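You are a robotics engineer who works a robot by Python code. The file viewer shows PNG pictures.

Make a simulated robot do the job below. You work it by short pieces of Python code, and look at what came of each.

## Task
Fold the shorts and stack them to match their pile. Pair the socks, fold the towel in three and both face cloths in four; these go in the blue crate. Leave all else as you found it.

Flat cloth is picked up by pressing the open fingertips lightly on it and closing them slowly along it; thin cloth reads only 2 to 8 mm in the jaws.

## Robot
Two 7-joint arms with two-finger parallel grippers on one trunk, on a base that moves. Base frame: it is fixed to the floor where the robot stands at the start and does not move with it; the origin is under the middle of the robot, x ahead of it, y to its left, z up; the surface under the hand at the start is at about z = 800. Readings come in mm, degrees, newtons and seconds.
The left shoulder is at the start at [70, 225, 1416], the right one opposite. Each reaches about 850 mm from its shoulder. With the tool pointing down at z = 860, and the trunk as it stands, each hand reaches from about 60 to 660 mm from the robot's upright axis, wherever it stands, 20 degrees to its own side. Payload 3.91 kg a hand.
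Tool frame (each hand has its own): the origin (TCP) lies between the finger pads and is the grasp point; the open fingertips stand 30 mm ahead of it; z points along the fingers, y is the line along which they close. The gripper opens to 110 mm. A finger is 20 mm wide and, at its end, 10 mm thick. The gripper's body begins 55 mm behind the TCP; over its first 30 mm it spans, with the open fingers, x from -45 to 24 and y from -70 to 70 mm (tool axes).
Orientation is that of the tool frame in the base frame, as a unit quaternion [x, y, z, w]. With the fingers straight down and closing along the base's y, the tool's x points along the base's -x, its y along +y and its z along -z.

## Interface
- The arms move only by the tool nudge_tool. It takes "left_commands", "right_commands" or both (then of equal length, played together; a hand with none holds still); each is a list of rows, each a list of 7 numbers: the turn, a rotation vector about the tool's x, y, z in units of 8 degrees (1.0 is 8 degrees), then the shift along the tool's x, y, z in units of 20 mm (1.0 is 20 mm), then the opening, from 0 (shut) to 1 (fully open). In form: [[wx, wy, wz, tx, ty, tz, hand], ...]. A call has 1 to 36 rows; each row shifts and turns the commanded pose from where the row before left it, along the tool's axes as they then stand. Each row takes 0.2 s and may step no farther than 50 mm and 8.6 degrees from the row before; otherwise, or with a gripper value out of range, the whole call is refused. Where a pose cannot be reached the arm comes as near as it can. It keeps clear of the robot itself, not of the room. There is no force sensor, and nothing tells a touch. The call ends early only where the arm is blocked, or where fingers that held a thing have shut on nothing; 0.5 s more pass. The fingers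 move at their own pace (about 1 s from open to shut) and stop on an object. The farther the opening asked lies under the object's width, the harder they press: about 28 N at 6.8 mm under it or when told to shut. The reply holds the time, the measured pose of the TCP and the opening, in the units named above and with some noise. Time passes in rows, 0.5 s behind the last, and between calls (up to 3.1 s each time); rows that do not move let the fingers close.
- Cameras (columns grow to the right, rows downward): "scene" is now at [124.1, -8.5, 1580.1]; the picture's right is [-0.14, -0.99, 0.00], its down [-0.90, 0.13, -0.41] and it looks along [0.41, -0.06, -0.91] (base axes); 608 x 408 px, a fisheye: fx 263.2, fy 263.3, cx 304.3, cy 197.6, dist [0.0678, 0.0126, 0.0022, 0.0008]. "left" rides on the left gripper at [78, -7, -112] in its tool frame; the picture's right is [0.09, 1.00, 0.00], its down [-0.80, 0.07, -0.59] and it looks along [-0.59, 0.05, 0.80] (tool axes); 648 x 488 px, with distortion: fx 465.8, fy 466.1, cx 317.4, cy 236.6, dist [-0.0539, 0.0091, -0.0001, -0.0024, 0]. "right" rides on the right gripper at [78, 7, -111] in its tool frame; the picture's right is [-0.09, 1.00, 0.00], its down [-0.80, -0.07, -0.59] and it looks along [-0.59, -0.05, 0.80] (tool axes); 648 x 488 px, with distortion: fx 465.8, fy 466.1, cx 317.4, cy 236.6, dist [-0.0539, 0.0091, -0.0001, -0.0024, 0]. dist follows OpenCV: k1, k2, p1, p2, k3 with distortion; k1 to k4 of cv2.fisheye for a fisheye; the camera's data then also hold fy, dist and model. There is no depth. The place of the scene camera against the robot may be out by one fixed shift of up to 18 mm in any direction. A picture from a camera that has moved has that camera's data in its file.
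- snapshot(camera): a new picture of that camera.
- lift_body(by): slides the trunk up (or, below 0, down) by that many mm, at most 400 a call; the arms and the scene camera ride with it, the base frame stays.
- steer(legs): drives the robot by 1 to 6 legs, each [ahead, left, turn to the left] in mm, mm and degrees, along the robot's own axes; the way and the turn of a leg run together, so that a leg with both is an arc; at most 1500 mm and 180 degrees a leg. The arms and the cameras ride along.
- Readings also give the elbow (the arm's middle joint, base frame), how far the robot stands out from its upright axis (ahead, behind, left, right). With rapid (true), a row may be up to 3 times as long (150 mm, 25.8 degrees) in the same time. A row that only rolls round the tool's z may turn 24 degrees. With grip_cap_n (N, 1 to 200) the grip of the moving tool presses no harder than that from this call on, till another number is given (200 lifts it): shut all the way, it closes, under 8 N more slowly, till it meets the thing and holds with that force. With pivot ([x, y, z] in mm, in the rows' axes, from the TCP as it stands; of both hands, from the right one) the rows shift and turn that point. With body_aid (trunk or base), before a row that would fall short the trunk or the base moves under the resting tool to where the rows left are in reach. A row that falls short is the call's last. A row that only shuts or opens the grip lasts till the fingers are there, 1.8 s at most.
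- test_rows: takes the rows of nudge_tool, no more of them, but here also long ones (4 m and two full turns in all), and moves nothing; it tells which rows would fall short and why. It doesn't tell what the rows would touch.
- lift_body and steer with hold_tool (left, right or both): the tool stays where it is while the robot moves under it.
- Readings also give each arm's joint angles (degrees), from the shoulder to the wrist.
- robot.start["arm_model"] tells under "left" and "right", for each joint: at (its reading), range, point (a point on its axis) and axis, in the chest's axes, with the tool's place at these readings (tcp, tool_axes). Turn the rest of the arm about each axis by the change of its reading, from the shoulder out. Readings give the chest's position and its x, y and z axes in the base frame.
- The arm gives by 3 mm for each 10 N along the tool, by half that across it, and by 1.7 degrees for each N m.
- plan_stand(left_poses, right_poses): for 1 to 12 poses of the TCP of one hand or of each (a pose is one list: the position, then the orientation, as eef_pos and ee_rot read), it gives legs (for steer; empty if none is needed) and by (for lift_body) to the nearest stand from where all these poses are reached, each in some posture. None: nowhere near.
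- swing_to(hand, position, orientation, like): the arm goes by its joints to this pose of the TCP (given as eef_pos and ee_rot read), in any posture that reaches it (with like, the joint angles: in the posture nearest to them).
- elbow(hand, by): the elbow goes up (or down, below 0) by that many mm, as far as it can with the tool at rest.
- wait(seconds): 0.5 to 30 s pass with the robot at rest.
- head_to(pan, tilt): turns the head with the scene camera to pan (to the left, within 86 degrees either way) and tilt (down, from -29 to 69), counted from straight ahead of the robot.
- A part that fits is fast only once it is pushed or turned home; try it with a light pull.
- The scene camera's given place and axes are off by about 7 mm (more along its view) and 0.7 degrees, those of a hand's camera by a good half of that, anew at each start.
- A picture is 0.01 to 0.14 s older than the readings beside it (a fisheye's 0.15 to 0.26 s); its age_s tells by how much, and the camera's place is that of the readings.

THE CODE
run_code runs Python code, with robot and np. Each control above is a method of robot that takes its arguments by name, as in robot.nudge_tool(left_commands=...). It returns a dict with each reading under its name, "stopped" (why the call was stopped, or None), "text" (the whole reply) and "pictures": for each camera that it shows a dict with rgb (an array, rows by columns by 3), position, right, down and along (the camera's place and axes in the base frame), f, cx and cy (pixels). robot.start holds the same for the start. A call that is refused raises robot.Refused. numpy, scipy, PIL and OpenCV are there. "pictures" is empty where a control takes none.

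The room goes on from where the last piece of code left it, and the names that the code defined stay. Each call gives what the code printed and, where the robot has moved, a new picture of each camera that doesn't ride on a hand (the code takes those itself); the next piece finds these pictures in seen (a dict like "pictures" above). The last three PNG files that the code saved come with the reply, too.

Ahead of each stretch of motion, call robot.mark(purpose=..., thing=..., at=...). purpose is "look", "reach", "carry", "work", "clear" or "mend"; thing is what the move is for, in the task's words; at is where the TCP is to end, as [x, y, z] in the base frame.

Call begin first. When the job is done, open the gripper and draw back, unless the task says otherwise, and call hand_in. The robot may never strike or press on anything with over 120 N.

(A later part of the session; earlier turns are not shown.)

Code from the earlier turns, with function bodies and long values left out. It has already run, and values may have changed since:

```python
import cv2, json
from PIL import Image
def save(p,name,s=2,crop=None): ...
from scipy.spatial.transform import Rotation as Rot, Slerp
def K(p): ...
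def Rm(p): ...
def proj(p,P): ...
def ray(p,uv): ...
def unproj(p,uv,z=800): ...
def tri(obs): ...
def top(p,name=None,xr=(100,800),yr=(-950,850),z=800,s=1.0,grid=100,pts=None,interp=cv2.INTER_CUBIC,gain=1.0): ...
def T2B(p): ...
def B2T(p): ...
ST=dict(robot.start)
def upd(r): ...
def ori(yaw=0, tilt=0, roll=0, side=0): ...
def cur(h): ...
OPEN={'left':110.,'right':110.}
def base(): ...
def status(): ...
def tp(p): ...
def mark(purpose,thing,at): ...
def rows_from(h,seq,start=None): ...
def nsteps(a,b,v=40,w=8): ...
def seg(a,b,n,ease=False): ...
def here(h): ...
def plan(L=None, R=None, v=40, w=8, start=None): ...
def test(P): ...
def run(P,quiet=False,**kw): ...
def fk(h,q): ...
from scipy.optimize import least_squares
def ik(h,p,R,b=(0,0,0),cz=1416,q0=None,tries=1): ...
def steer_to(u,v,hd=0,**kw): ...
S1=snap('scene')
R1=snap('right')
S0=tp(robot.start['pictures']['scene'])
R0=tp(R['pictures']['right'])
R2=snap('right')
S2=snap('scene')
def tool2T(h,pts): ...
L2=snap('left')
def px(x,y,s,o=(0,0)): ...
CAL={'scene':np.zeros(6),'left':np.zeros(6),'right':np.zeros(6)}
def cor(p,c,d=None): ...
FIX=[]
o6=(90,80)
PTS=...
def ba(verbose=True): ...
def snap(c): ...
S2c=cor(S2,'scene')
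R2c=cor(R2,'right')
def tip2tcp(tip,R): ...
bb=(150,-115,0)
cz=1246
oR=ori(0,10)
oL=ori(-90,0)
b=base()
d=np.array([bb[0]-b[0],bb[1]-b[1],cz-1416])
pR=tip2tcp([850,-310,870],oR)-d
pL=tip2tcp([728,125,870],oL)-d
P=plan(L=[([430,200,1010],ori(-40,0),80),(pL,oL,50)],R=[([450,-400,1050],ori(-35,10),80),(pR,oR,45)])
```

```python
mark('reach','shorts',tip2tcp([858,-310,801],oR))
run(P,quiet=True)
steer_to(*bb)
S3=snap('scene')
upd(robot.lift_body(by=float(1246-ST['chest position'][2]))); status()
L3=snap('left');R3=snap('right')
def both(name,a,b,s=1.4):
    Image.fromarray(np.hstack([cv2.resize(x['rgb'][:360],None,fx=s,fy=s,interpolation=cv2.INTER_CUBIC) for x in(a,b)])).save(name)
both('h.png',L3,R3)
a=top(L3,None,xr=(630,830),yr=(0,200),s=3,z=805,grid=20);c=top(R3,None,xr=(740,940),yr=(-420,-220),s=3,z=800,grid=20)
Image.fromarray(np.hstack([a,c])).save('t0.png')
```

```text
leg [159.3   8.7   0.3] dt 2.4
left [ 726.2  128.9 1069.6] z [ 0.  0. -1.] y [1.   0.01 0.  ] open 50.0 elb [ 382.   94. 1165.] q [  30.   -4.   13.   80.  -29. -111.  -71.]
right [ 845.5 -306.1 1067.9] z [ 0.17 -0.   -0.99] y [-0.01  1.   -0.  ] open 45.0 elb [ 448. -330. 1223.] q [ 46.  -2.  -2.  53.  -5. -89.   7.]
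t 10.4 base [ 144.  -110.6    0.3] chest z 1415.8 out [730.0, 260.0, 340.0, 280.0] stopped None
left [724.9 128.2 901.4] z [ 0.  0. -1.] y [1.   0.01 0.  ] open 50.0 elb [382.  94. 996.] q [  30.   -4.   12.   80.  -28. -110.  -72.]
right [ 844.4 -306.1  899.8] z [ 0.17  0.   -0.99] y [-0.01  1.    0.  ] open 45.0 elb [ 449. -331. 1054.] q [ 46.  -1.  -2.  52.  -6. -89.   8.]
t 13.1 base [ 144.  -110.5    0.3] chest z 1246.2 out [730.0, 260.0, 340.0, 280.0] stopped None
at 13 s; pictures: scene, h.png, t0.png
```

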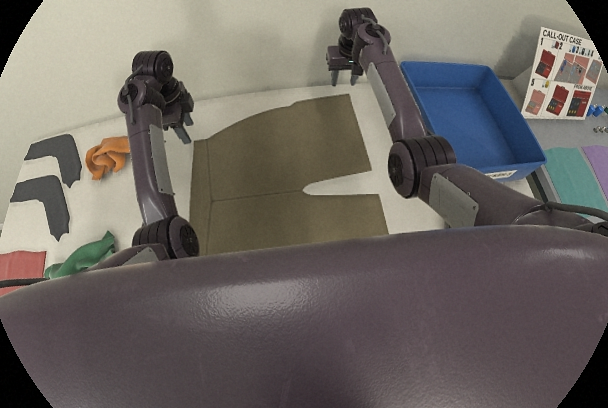

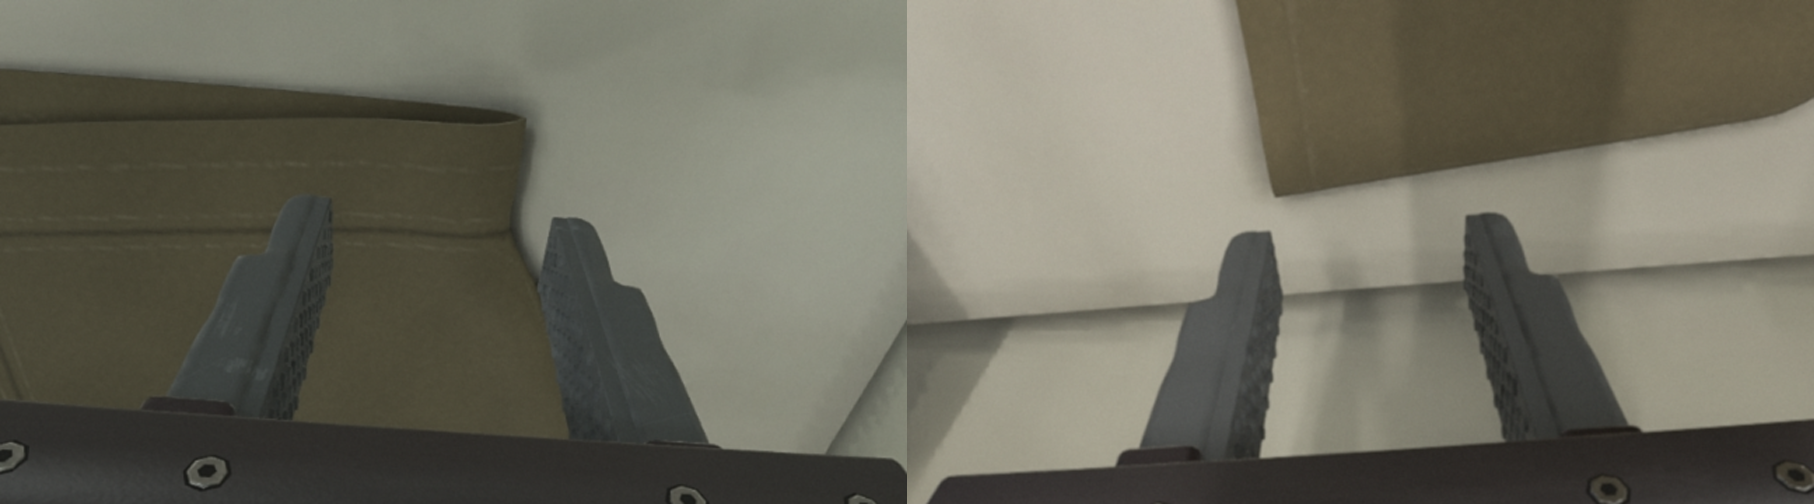

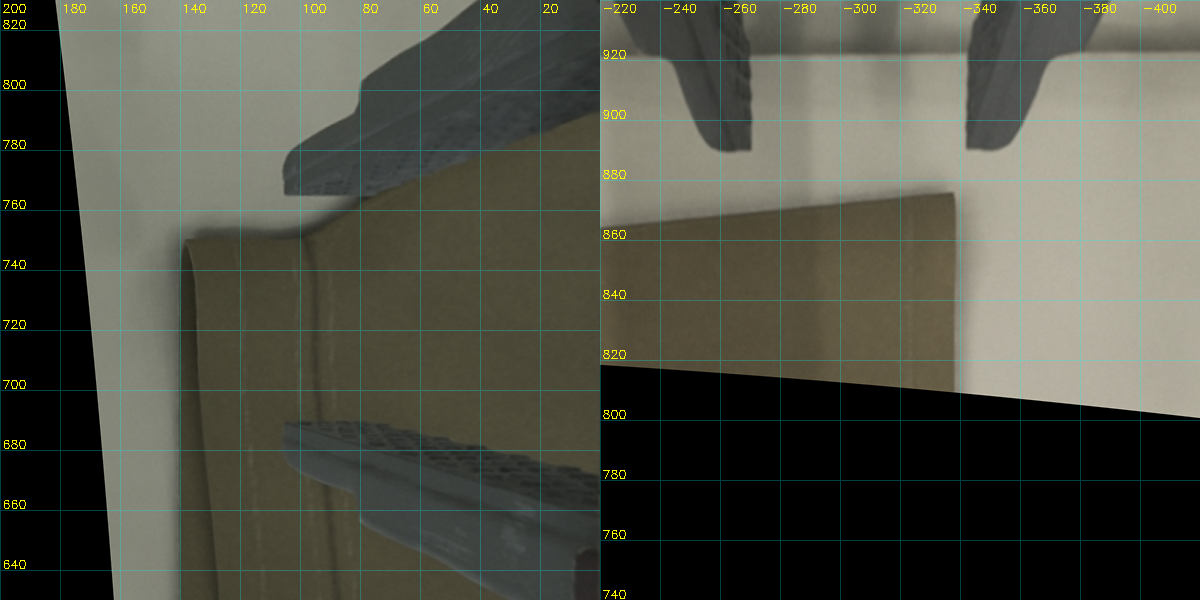

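```python
def tip(h):
    p,R=cur(h); return p+R.apply([0,0,30])
def W(t,R,o=None,v=None):
    w=(tip2tcp(t,R),R,o)
    return w+(v,) if v else w
mark('reach','shorts',tip2tcp([861,-306,801],oR))
run(plan(L=[W([735,120,820],oL,42,25),W([735,120,799],oL,42,8)],R=[W([861,-306,822],oR,42,25),W([861,-306,801],oR,42,8)]))
print(tip('left'),tip('right'))
L4=snap('left');R4=snap('right');both('h.png',L4,R4)
```

```text
err {'left': array([0.3, 0.7, 3.8]), 'right': array([ 0.9, -0.4,  3. ])}
left [735.3 120.7 832.8] z [-0.  0. -1.] y [ 1.    0.01 -0.  ] open 41.9 elb [380. 113. 995.] q [ 29.  -0.   7.  69. -28. -99. -69.]
right [ 856.7 -306.4  833.5] z [ 0.18 -0.   -0.98] y [ 0.  1. -0.] open 41.9 elb [ 464. -330. 1075.] q [ 51.  -1.  -4.  34.  -4. -74.   8.]
t 14.7 base [ 144.  -110.5    0.3] chest z 1246.5 out [740.0, 260.0, 340.0, 280.0] stopped None
[735.30070992 120.80346786 802.80012003] [ 862.06970847 -306.52527597  803.98134231]
at 15 s; pictures: scene, h.png
```

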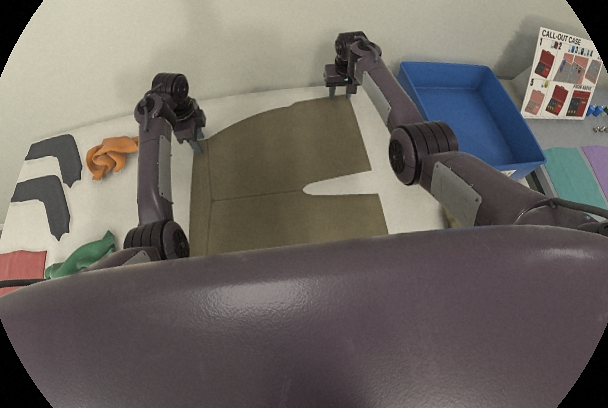

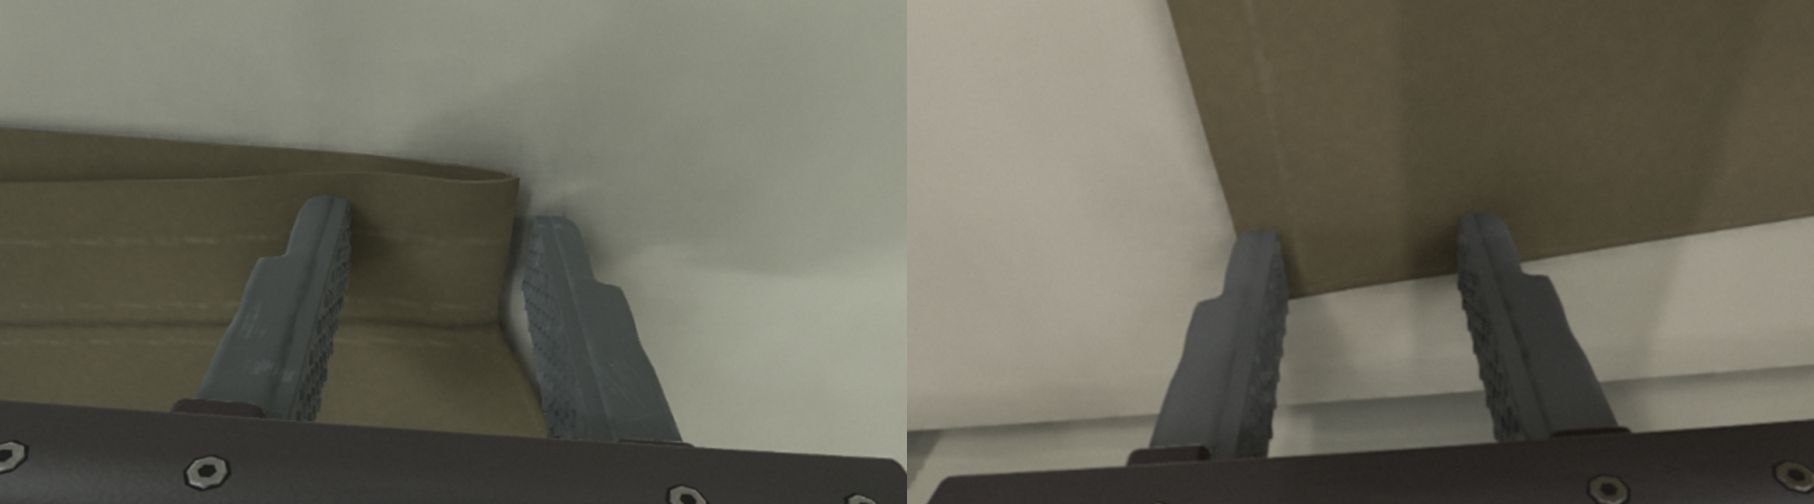

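```python
tL=tip('left');tR=tip('right')
mark('work','shorts',tip2tcp(tR+[0,17,0],oR))
P=plan(L=[W(tL+[0,0,-1],oL,36,-1),W(tL+[-17,0,-1],oL,0,-6),W(tL+[-17,0,-1],oL,0,-2)],R=[W(tR+[0,0,-1],oR,36,-1),W(tR+[0,17,-1],oR,0,-6),W(tR+[0,17,-1],oR,0,-2)])
run(P)
print(tip('left'),tip('right'))
L4=snap('left');R4=snap('right');both('h.png',L4,R4)
```

```text
err {'left': array([ 2.3, -0.2,  1.1]), 'right': array([ 1.6, -1.2,  0.9])}
left [720.6 120.6 832.9] z [ 0. -0. -1.] y [ 1. -0.  0.] open 7.7 elb [366. 107. 986.] q [  26.   -1.    9.   73.  -29. -100.  -69.]
right [ 858.4 -290.8  833.4] z [ 0.17 -0.   -0.99] y [ 0.  1. -0.] open 4.1 elb [ 469. -323. 1082.] q [ 53.  -3.  -4.  31.  -3. -74.   8.]
t 16.6 base [ 144.1 -110.6    0.3] chest z 1246.2 out [740.0, 260.0, 340.0, 280.0] stopped None
[720.74960731 120.44874673 802.90053975] [ 863.47684484 -290.80230829  803.82758269]
at 17 s; pictures: scene, h.png
```

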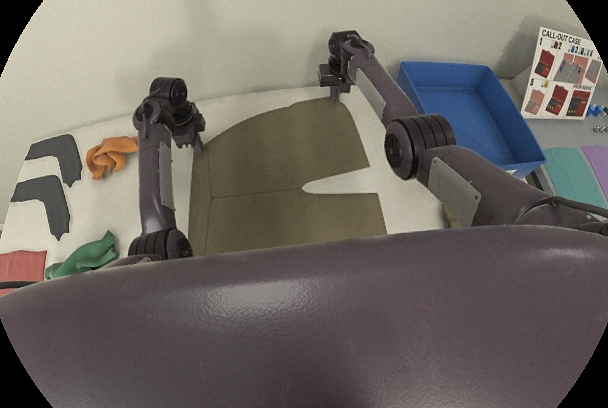

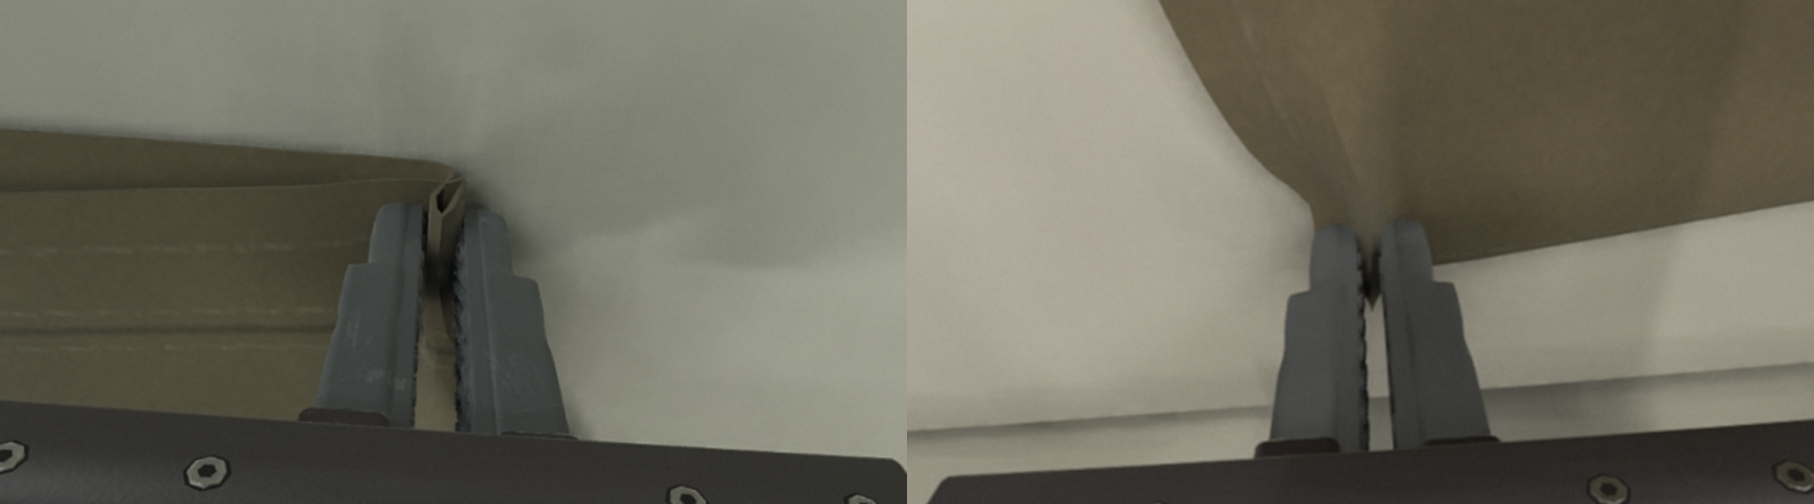

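```python
def Ry(t): return Rot.from_euler('y',-t,degrees=True)
def Rx(t): return Rot.from_euler('x',t,degrees=True)
def Rz(t): return Rot.from_euler('z',t,degrees=True)
bb=base()
for h,t,o,b_ in(('left',[625,120,925],Ry(15)*oL,bb),('right',[650,-291,1055],ori(0,35),bb),('left',[395,120,815],Ry(38)*oL,(-20,-110,0)),('right',[245,-291,815],ori(0,40),(-20,-110,0)),('right',[400,-291,980],ori(0,38),(-20,-110,0))):
    print(h,t,*ik(h,tip2tcp(t,o),o,b=b_,cz=1356,tries=2))
mark('work','shorts',tip2tcp([650,-291,1055],ori(0,35)))
run(plan(L=[W([712,120,818],oL,0,10),W([675,120,865],Ry(8)*oL,0,20)],R=[W([852,-291,825],ori(0,11),0,10),W([770,-291,925],ori(0,20),0,28)]))
upd(robot.lift_body(by=110.,hold_tool='both')); status()
L4=snap('left');R4=snap('right');both('h.png',L4,R4)
```

```text
left [625, 120, 925] 0.0 [ -1.  -4.  10. 108. -33. -92. -67.]
right [650, -291, 1055] 0.0 [ -3.   5.  -5. 127. -18. -89.  26.]
left [395, 120, 815] 0.0 [-31.   9.  -5. 108.   1. -39. -80.]
right [245, -291, 815] 0.0 [ -8.  52. -82. 114.  59. -39.  37.]
right [400, -291, 980] 0.0 [-10.  51. -27. 134. -19. -68.  73.]
err {'left': array([-3.8,  0.2, -5.3]), 'right': array([-3.5,  1.3, -3.5])}
left [667.1 120.2 889.4] z [ 0.13  0.   -0.99] y [ 0.99 -0.    0.13] open 4.3 elb [310.  75. 962.] q [  15.   -8.   13.   99.  -32. -107.  -71.]
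right [ 756.2 -289.7  949.7] z [ 0.34  0.   -0.94] y [-0.  1.  0.] open 4.1 elb [ 362. -327.  982.] q [ 25.  -2.  -3.  93. -12. -98.  15.]
t 19.8 base [ 144.  -110.5    0.3] chest z 1245.4 out [630.0, 260.0, 340.0, 280.0] stopped None
left [666.9 120.  889.3] z [ 0.14  0.   -0.99] y [ 0.99 -0.    0.14] open 4.3 elb [ 286.  119. 1062.] q [ 10.   1.   6.  86. -32. -88. -64.]
right [ 755.7 -290.4  948.1] z [ 0.34  0.   -0.94] y [-0.  1.  0.] open 4.1 elb [ 335. -344. 1077.] q [ 19.   1.  -7.  83. -10. -82.  16.]
t 22.1 base [ 144.  -110.5    0.3] chest z 1353.8 out [630.0, 260.0, 340.0, 280.0] stopped None
at 22 s; pictures: scene, h.png
```

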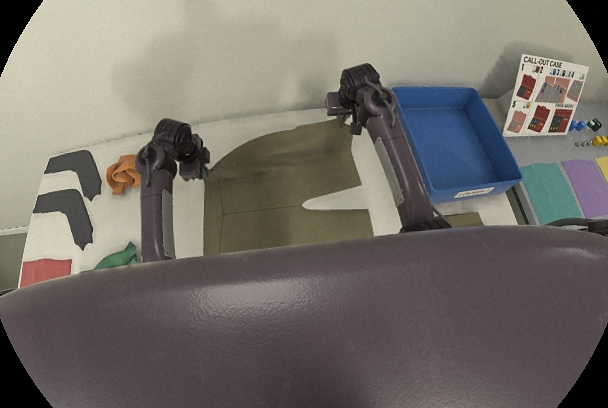

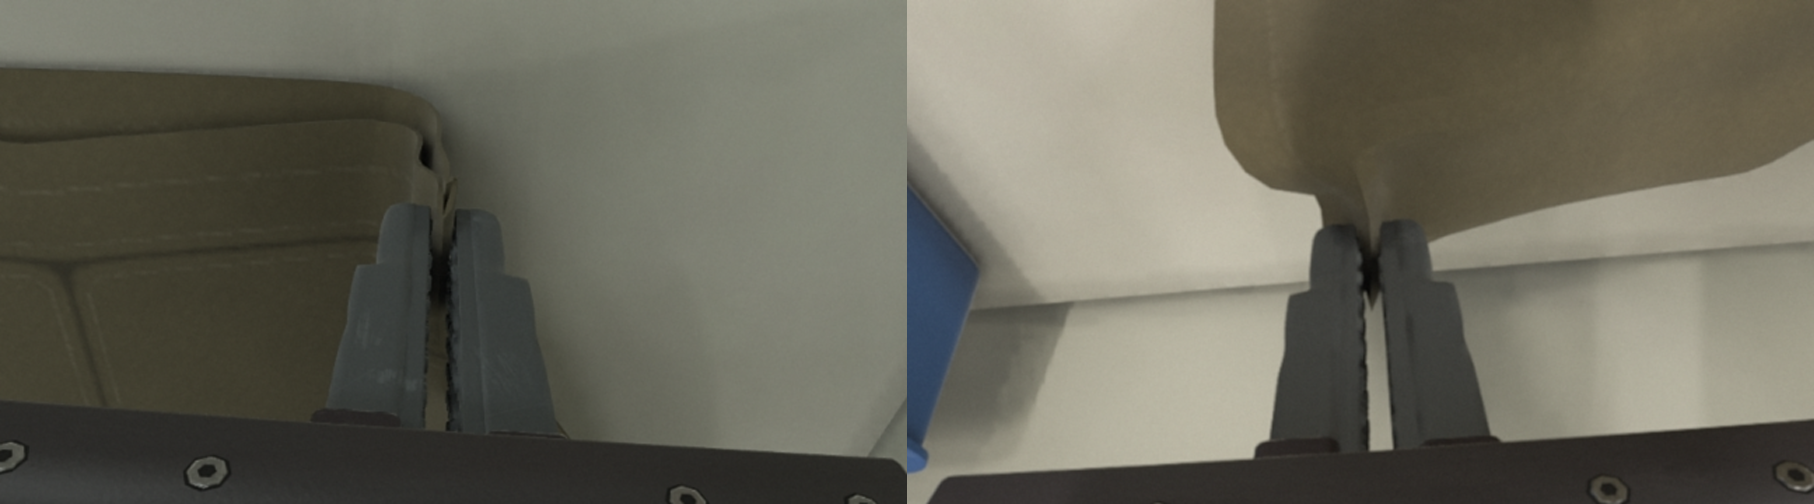

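```python
CMD={'left':None,'right':None}
def cmd(h): return CMD[h] if CMD[h] is not None else cur(h)
def here(h):
    p,R=cmd(h); return (p,R,OPEN[h])
def rows_from(h,seq,start=None):
    p,R=start if start else cmd(h); rows=[]
    for q,Q,o in seq:
        w=(R.inv()*Q).as_rotvec(degrees=True)/8; t=R.inv().apply(np.array(q,float)-p)/20
        rows.append([*map(float,w),*map(float,t),float(np.clip(o/110,0,1))]); p,R=np.array(q,float),Q
    return rows
def run(P,quiet=False,contact=False,**kw):
    n=len(next(iter(P.values()))); nc=int(np.ceil(n/36)); m=int(np.ceil(n/nc))
    for i in range(0,n,m):
        a={h+'_commands':rows_from(h,s[i:i+m]) for h,s in P.items()}
        r=upd(robot.nudge_tool(**a,**kw))
        for h,s in P.items(): OPEN[h]=s[i:i+m][-1][2]; CMD[h]=s[i:i+m][-1][:2]
        errs={h:(cur(h)[0]-s[i:i+m][-1][0]).round(1) for h,s in P.items()}
        if r['stopped'] or max(np.linalg.norm(e) for e in errs.values())>12:
            for h in P: CMD[h]=None
            print('STOP',r['stopped'],errs); print(r['text'][:600]); status(); return False
    if not contact:
        for h in P: CMD[h]=None
    if not quiet: print('err',errs); status()
    return True
P=plan(L=[W([628,120,920],Ry(15)*oL,0,20)],R=[W([640,-291,1055],ori(0,33),0,28)]); test(P)
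if run(P):
    steer_to(-15,-110,0)
L4=snap('left');R4=snap('right');both('h.png',L4,R4)
S4=snap('scene');top(S4,'t0.png',xr=(150,950),yr=(-600,400),s=1.2)
```

```text
TEST {'left': 7, 'right': 7} every row is in reach
err {'left': array([ 0.3, -0.7,  0.7]), 'right': array([-0.4, -0.4,  0.3])}
left [620.5 119.3 949.7] z [ 0.25  0.01 -0.97] y [ 0.97 -0.    0.25] open 4.3 elb [ 230.   93. 1054.] q [ -1.  -4.  10. 108. -36. -92. -65.]
right [ 623.3 -291.4 1080.5] z [ 0.55  0.   -0.84] y [-0.  1.  0.] open 4.0 elb [ 217. -366. 1054.] q [ -4.   6.  -8. 129.  -9. -92.  19.]
t 24.9 base [ 144.  -110.5    0.3] chest z 1353.8 out [520.0, 260.0, 340.0, 300.0] stopped None
leg [-159.     0.9   -0.3] dt 2.3
left [459.9 117.6 950.5] z [ 0.26  0.   -0.97] y [ 0.97 -0.01  0.26] open 4.3 elb [  70.   93. 1054.] q [ -1.  -4.  11. 108. -36. -92. -66.]
right [ 459.9 -293.5 1080.7] z [ 0.55  0.   -0.84] y [0. 1. 0.] open 4.0 elb [  54. -365. 1054.] q [ -4.   6.  -8. 129.  -9. -92.  19.]
t 27.2 base [ -18.7 -115.8   -0.2] chest z 1353.8 out [510.0, 260.0, 340.0, 310.0] stopped None
at 28 s; pictures: scene, h.png, t0.png
```

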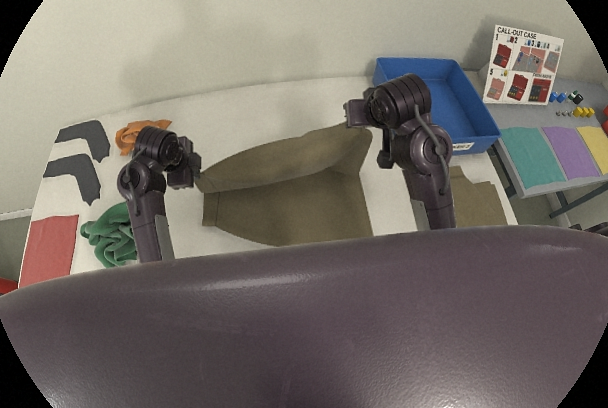

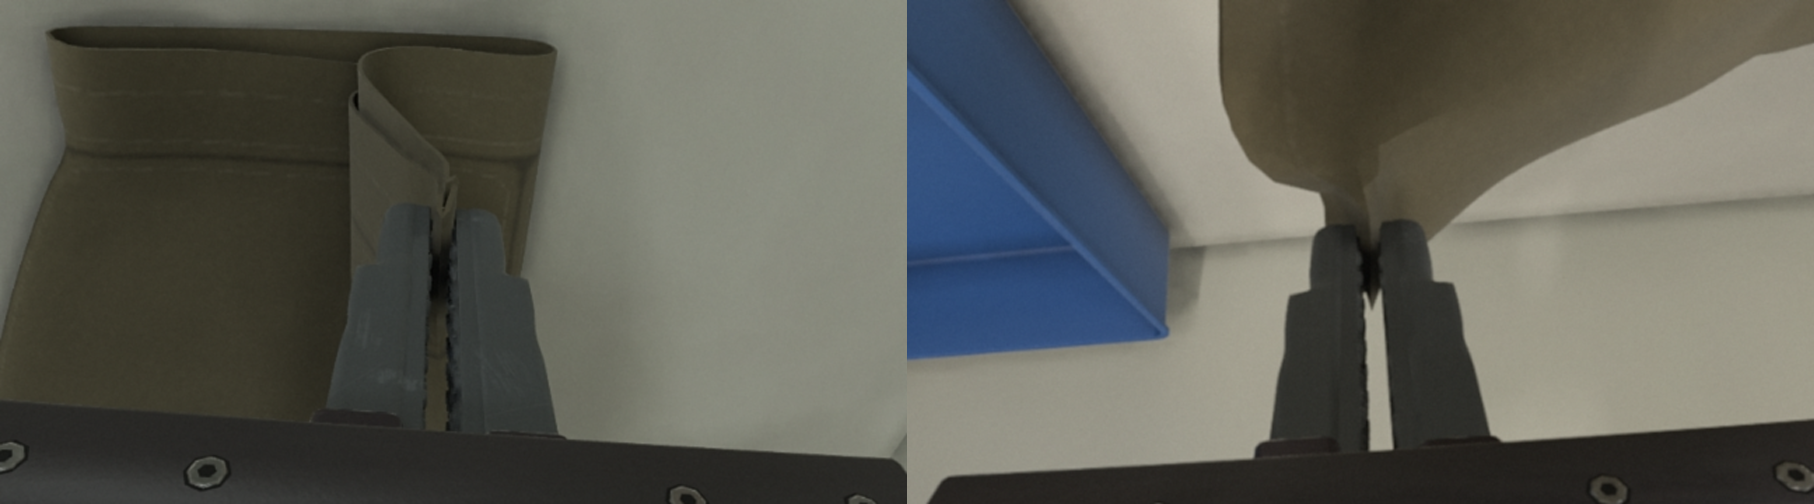

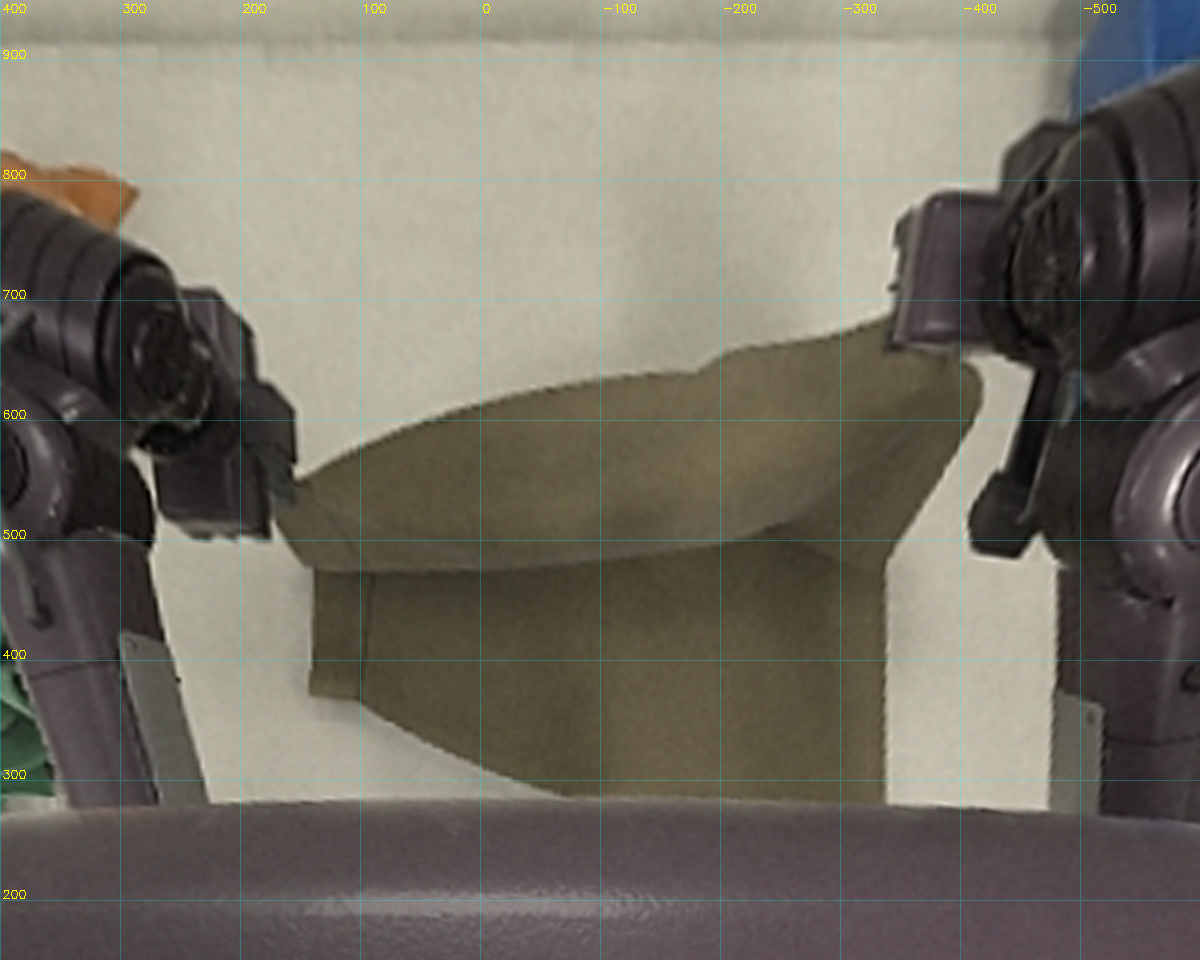

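```python
def avg(c,n=4):
    ps=[snap(c) for _ in range(n)]; q=dict(ps[0]); q['rgb']=np.mean([p['rgb'] for p in ps],0).astype(np.uint8); return q
def zoom(p,name,crop,s=6,gain=1.0):
    im=p['rgb'][crop[1]:crop[3],crop[0]:crop[2]]
    im=cv2.resize(im,None,fx=s,fy=s,interpolation=cv2.INTER_CUBIC)
    im=np.clip(im.astype(float)*gain,0,255).astype(np.uint8)
    Image.fromarray(im).save(name)
S4=avg('scene'); zoom(S4,'c1.png',(180,100,400,255),7,1.7)
print(unproj(L4,[px(50,31,1.4),px(556,48,1.4)],806).round())
```

```text
[[367. 138. 806.]
 [544. 136. 806.]]
at 28 s; pictures: c1.png
```

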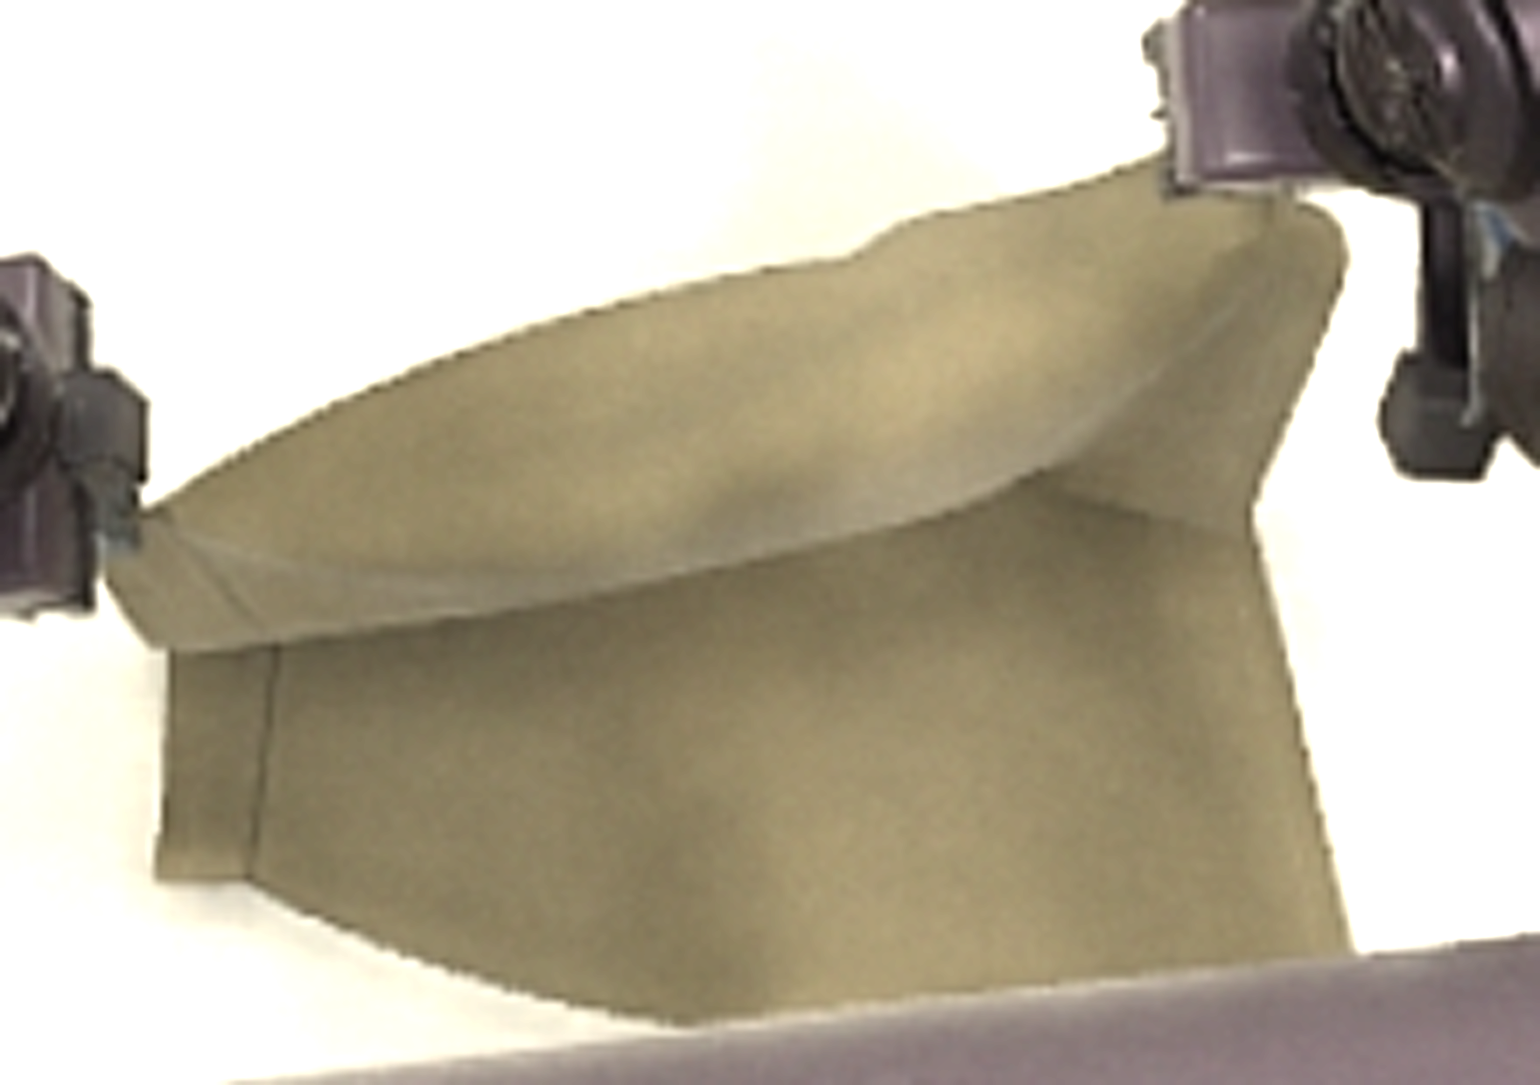

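```python
oL2=Ry(35)*oL;oR2=ori(0,40)
P=plan(L=[W([530,120,950],Ry(15)*oL,0,22),W([450,120,880],Ry(25)*oL,0,20),W([408,120,835],Ry(33)*oL,0,20),W([392,120,818],oL2,0,12)],
       R=[W([535,-291,1080],ori(0,33),0,22),W([390,-291,945],ori(0,37),0,30),W([285,-291,845],oR2,0,30),W([254,-291,820],oR2,0,12)])
r=test(P)
if 'every row' in r['text']:
    mark('work','shorts',tip2tcp([254,-291,820],oR2)); run(P)
    L4=snap('left');R4=snap('right');both('h.png',L4,R4)
    S4=avg('scene');top(S4,'t0.png',xr=(150,750),yr=(-600,400),s=1.4,gain=1.3)
```

```text
TEST {'left': 20, 'right': 20} every row is in reach
err {'left': array([ 1.2, -0.2, -0.5]), 'right': array([-0.2,  0.4,  1.5])}
left [376.  119.8 842.1] z [ 0.57 -0.   -0.82] y [0.82 0.   0.57] open 4.3 elb [ -58.  236. 1105.] q [-29.  26. -13. 110.   2. -44. -62.]
right [ 234.5 -290.6  844.5] z [ 0.64  0.   -0.77] y [0. 1. 0.] open 4.0 elb [ -43. -543. 1155.] q [-29.  46. -57. 117.  50. -34.  27.]
t 33.0 base [ -18.6 -115.8   -0.2] chest z 1353.4 out [420.0, 260.0, 420.0, 500.0] stopped None
at 34 s; pictures: scene, h.png, t0.png
```

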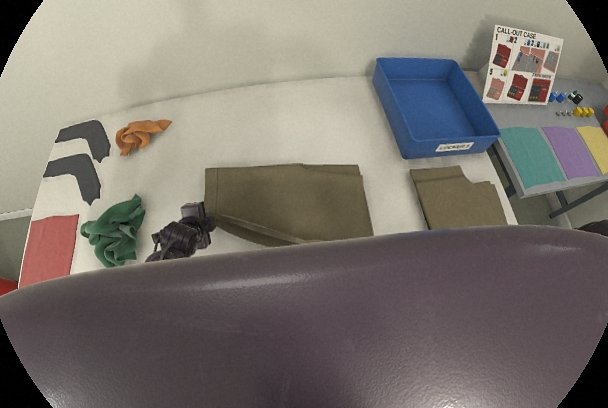

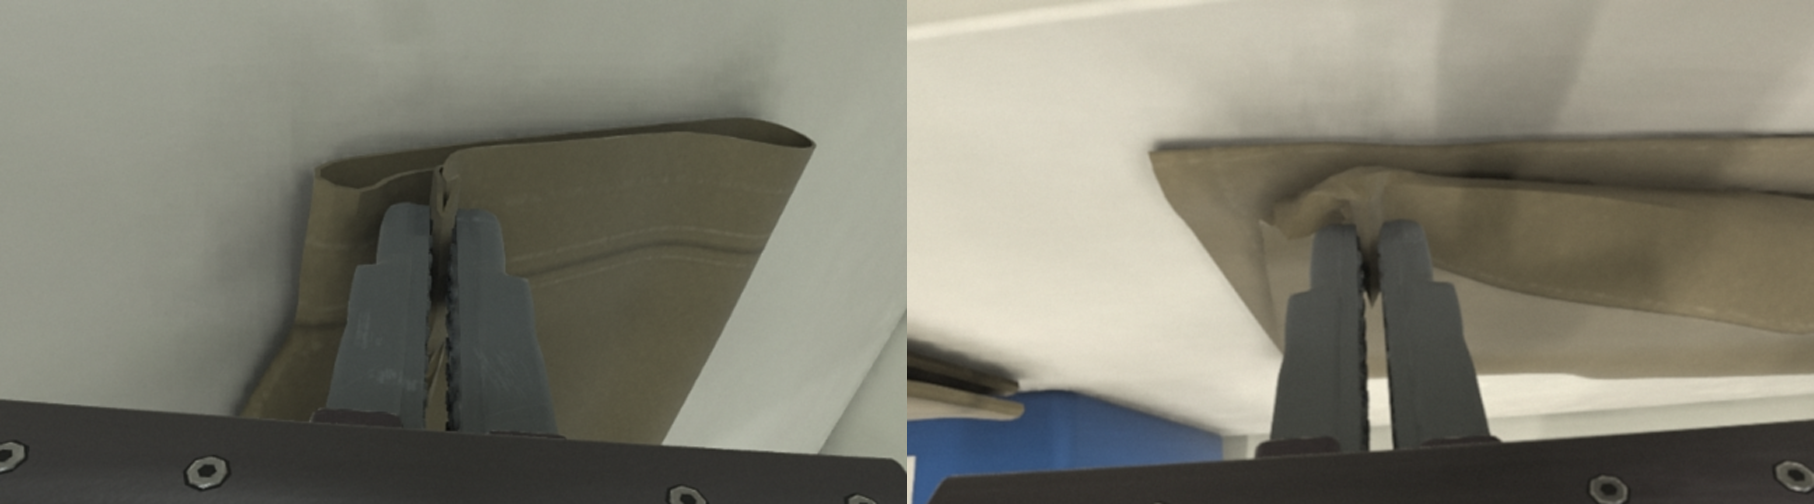

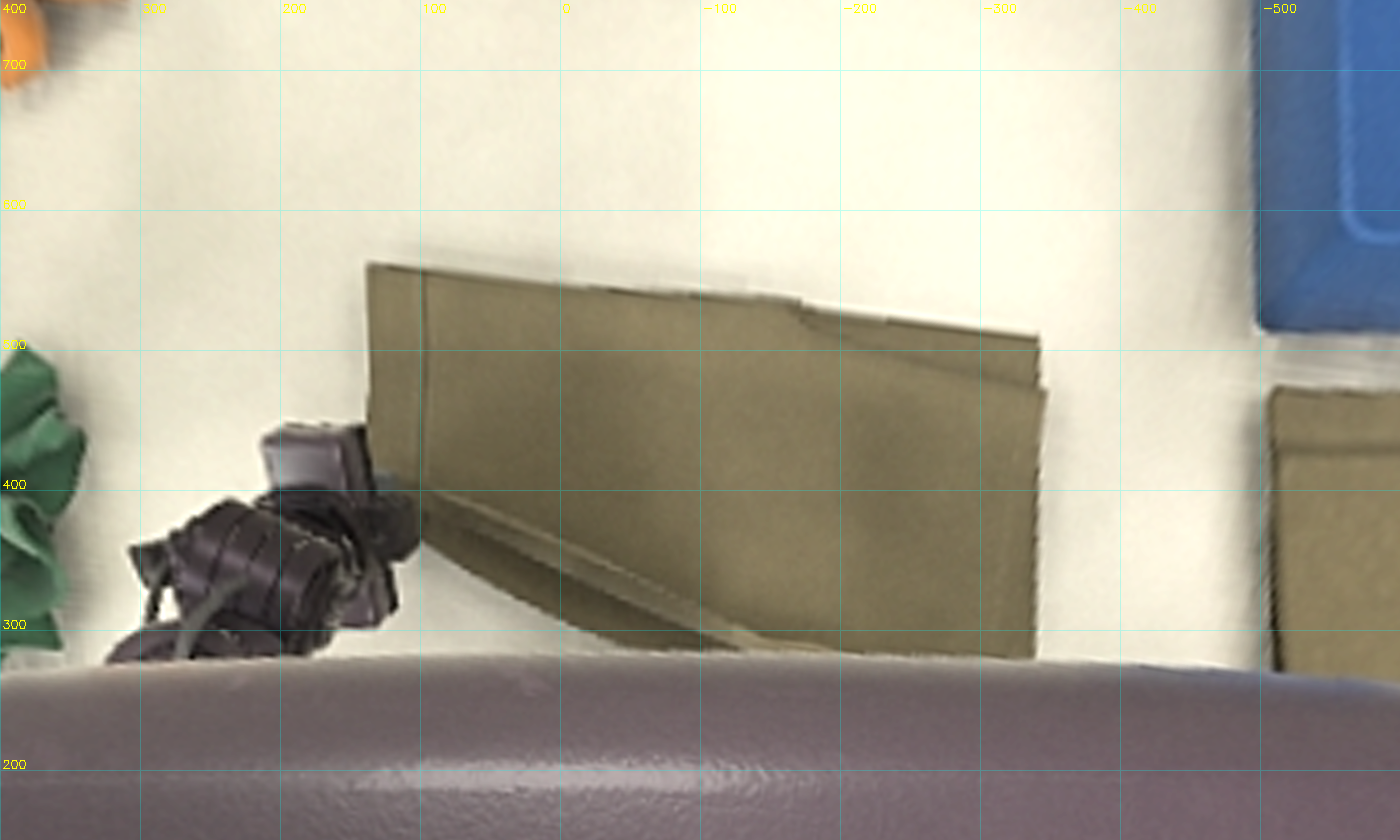

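```python
print('near hem corner',unproj(R4,[px(1150-907,152,1.4)],802).round(),'left near waist',unproj(L4,[px(319,167,1.4)],804).round())
Pup=plan(L=[W([440,120,868],Ry(42)*oL,0,20),W([515,120,935],Ry(55)*oL,0,20)],
       R=[W([350,-291,925],ori(0,58),0,30),W([528,-291,1086],ori(0,85),0,30)])
Pdn=plan(L=[W([435,120,862],Ry(50)*oL,0,20),W([410,120,838],Ry(45)*oL,0,20),W([392,120,822],Ry(42)*oL,0,12)],
       R=[W([370,-291,932],ori(0,76),0,30),W([296,-291,862],ori(0,76),0,25),W([256,-291,828],ori(0,92),0,12)],start={h:Pup[h][-1] for h in Pup})
r=test({h:Pup[h]+Pdn[h] for h in Pup})
if 'every row' in r['text']:
    mark('mend','shorts',tip2tcp([528,-291,1086],ori(0,85))); run(Pup)
    L4=snap('left');R4=snap('right');both('h.png',L4,R4)
    S4=avg('scene');zoom(S4,'c1.png',(180,80,420,255),5,1.5)
```

```text
near hem corner [[ 228. -336.  802.]] left near waist [[368. 137. 804.]]
TEST {'left': 31, 'right': 31} every row is in reach
err {'left': array([-0.2, -0.2, -0. ]), 'right': array([-0.2,  0.5, -0.7])}
left [490.2 119.8 952.2] z [ 0.82 -0.   -0.57] y [ 0.57 -0.    0.82] open 4.3 elb [  -8.  235. 1089.] q [-18.  26. -13. 113.   7. -38. -66.]
right [ 497.9 -290.5 1087.9] z [ 1.    0.   -0.08] y [-0.  1. -0.] open 4.0 elb [  58. -522. 1116.] q [ -2.  40. -46. 120.  50. -22.  18.]
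t 38.0 base [ -18.6 -115.8   -0.2] chest z 1354.4 out [540.0, 260.0, 420.0, 490.0] stopped None
at 40 s; pictures: scene, h.png, c1.png
```

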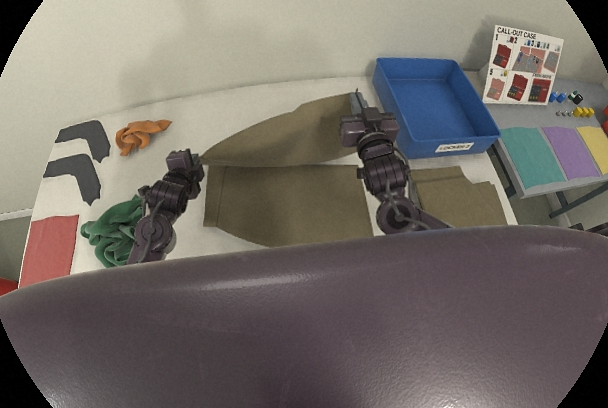

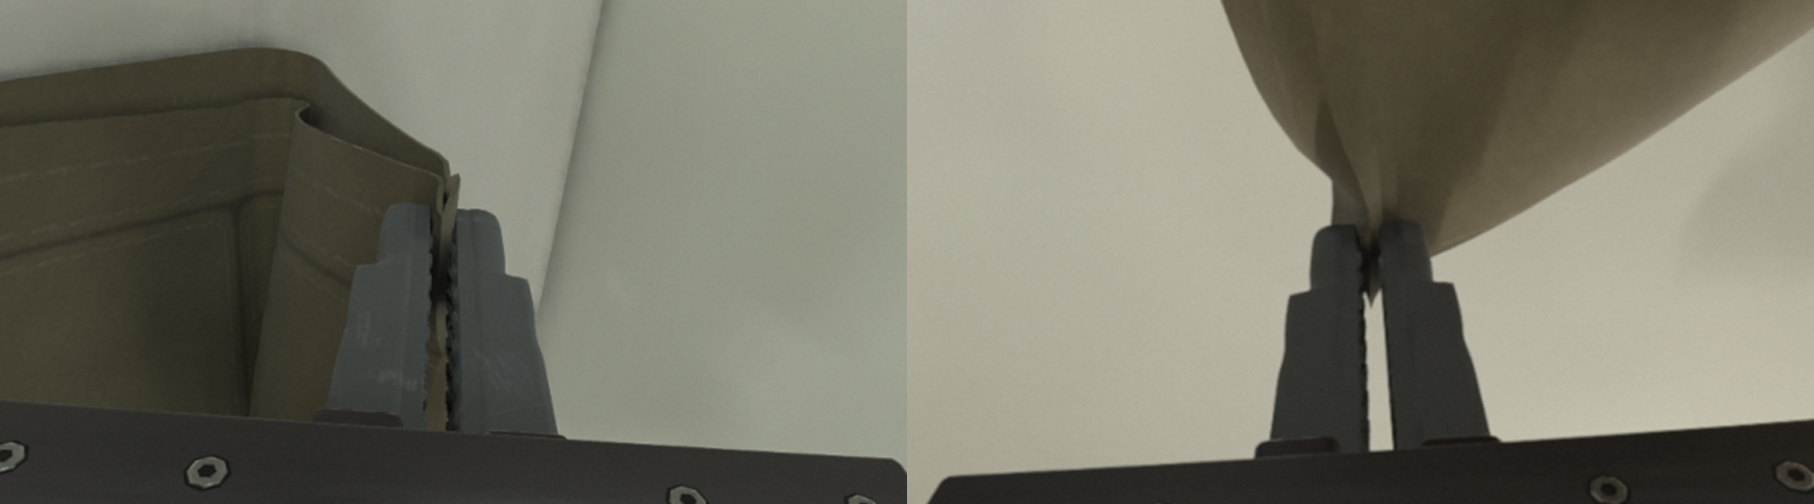

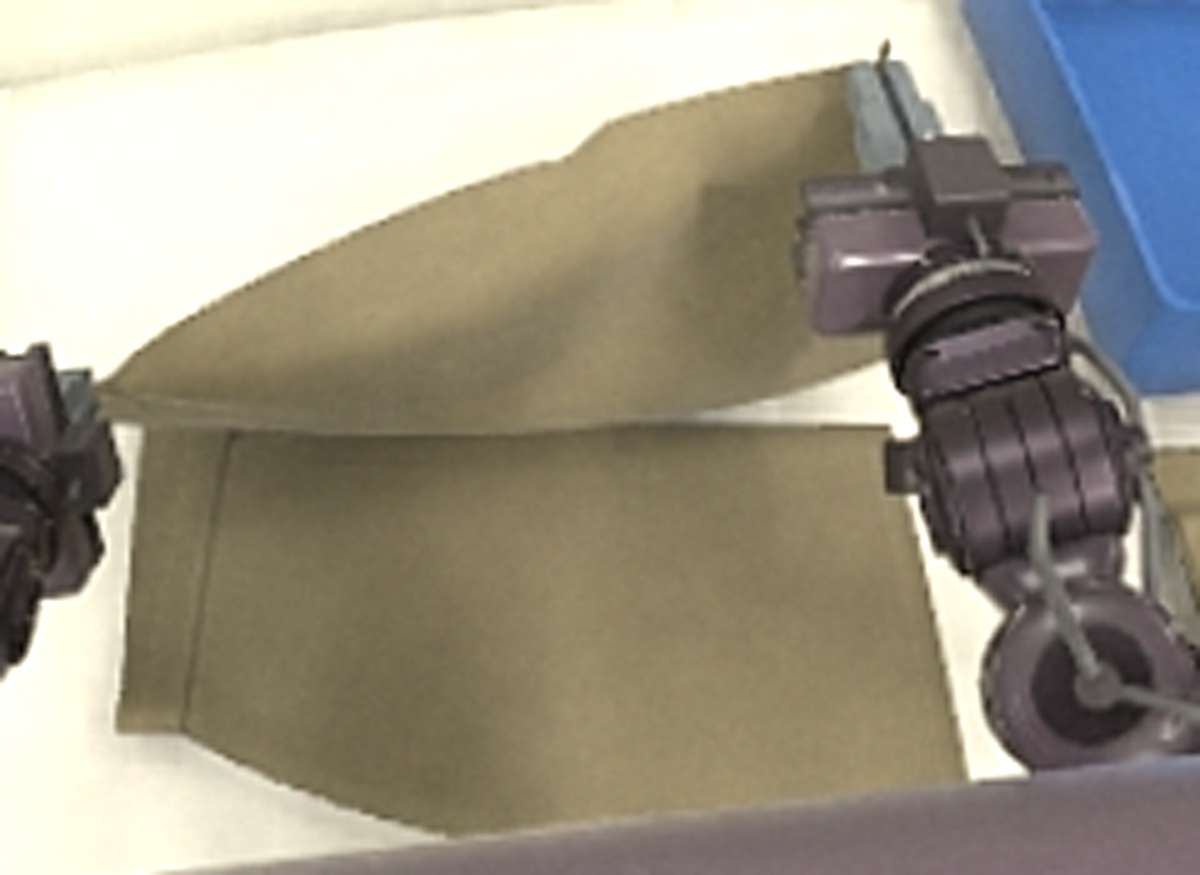

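```python
mark('work','shorts',tip2tcp([256,-291,828],ori(0,92))); run(Pdn)
L4=snap('left');R4=snap('right');both('h.png',L4,R4)
S4=avg('scene');top(S4,'t0.png',xr=(250,650),yr=(-500,300),s=1.6,gain=1.3)
```

```text
err {'left': array([-0.4,  0.1,  0. ]), 'right': array([-0.6,  0.6, -0.2])}
left [371.5 120.1 844.3] z [ 0.67  0.   -0.74] y [ 0.74 -0.    0.67] open 4.3 elb [ -72.  239. 1113.] q [-32.  26. -16. 110.  10. -34. -67.]
right [ 225.4 -290.4  826.8] z [1.   0.   0.03] y [-0.  1.  0.] open 4.0 elb [ -79. -404. 1092.] q [-30.  15. -49.  66.  74.  40.  45.]
t 43.9 base [ -18.6 -115.8   -0.2] chest z 1353.7 out [420.0, 260.0, 430.0, 370.0] stopped None
at 44 s; pictures: scene, h.png, t0.png
```

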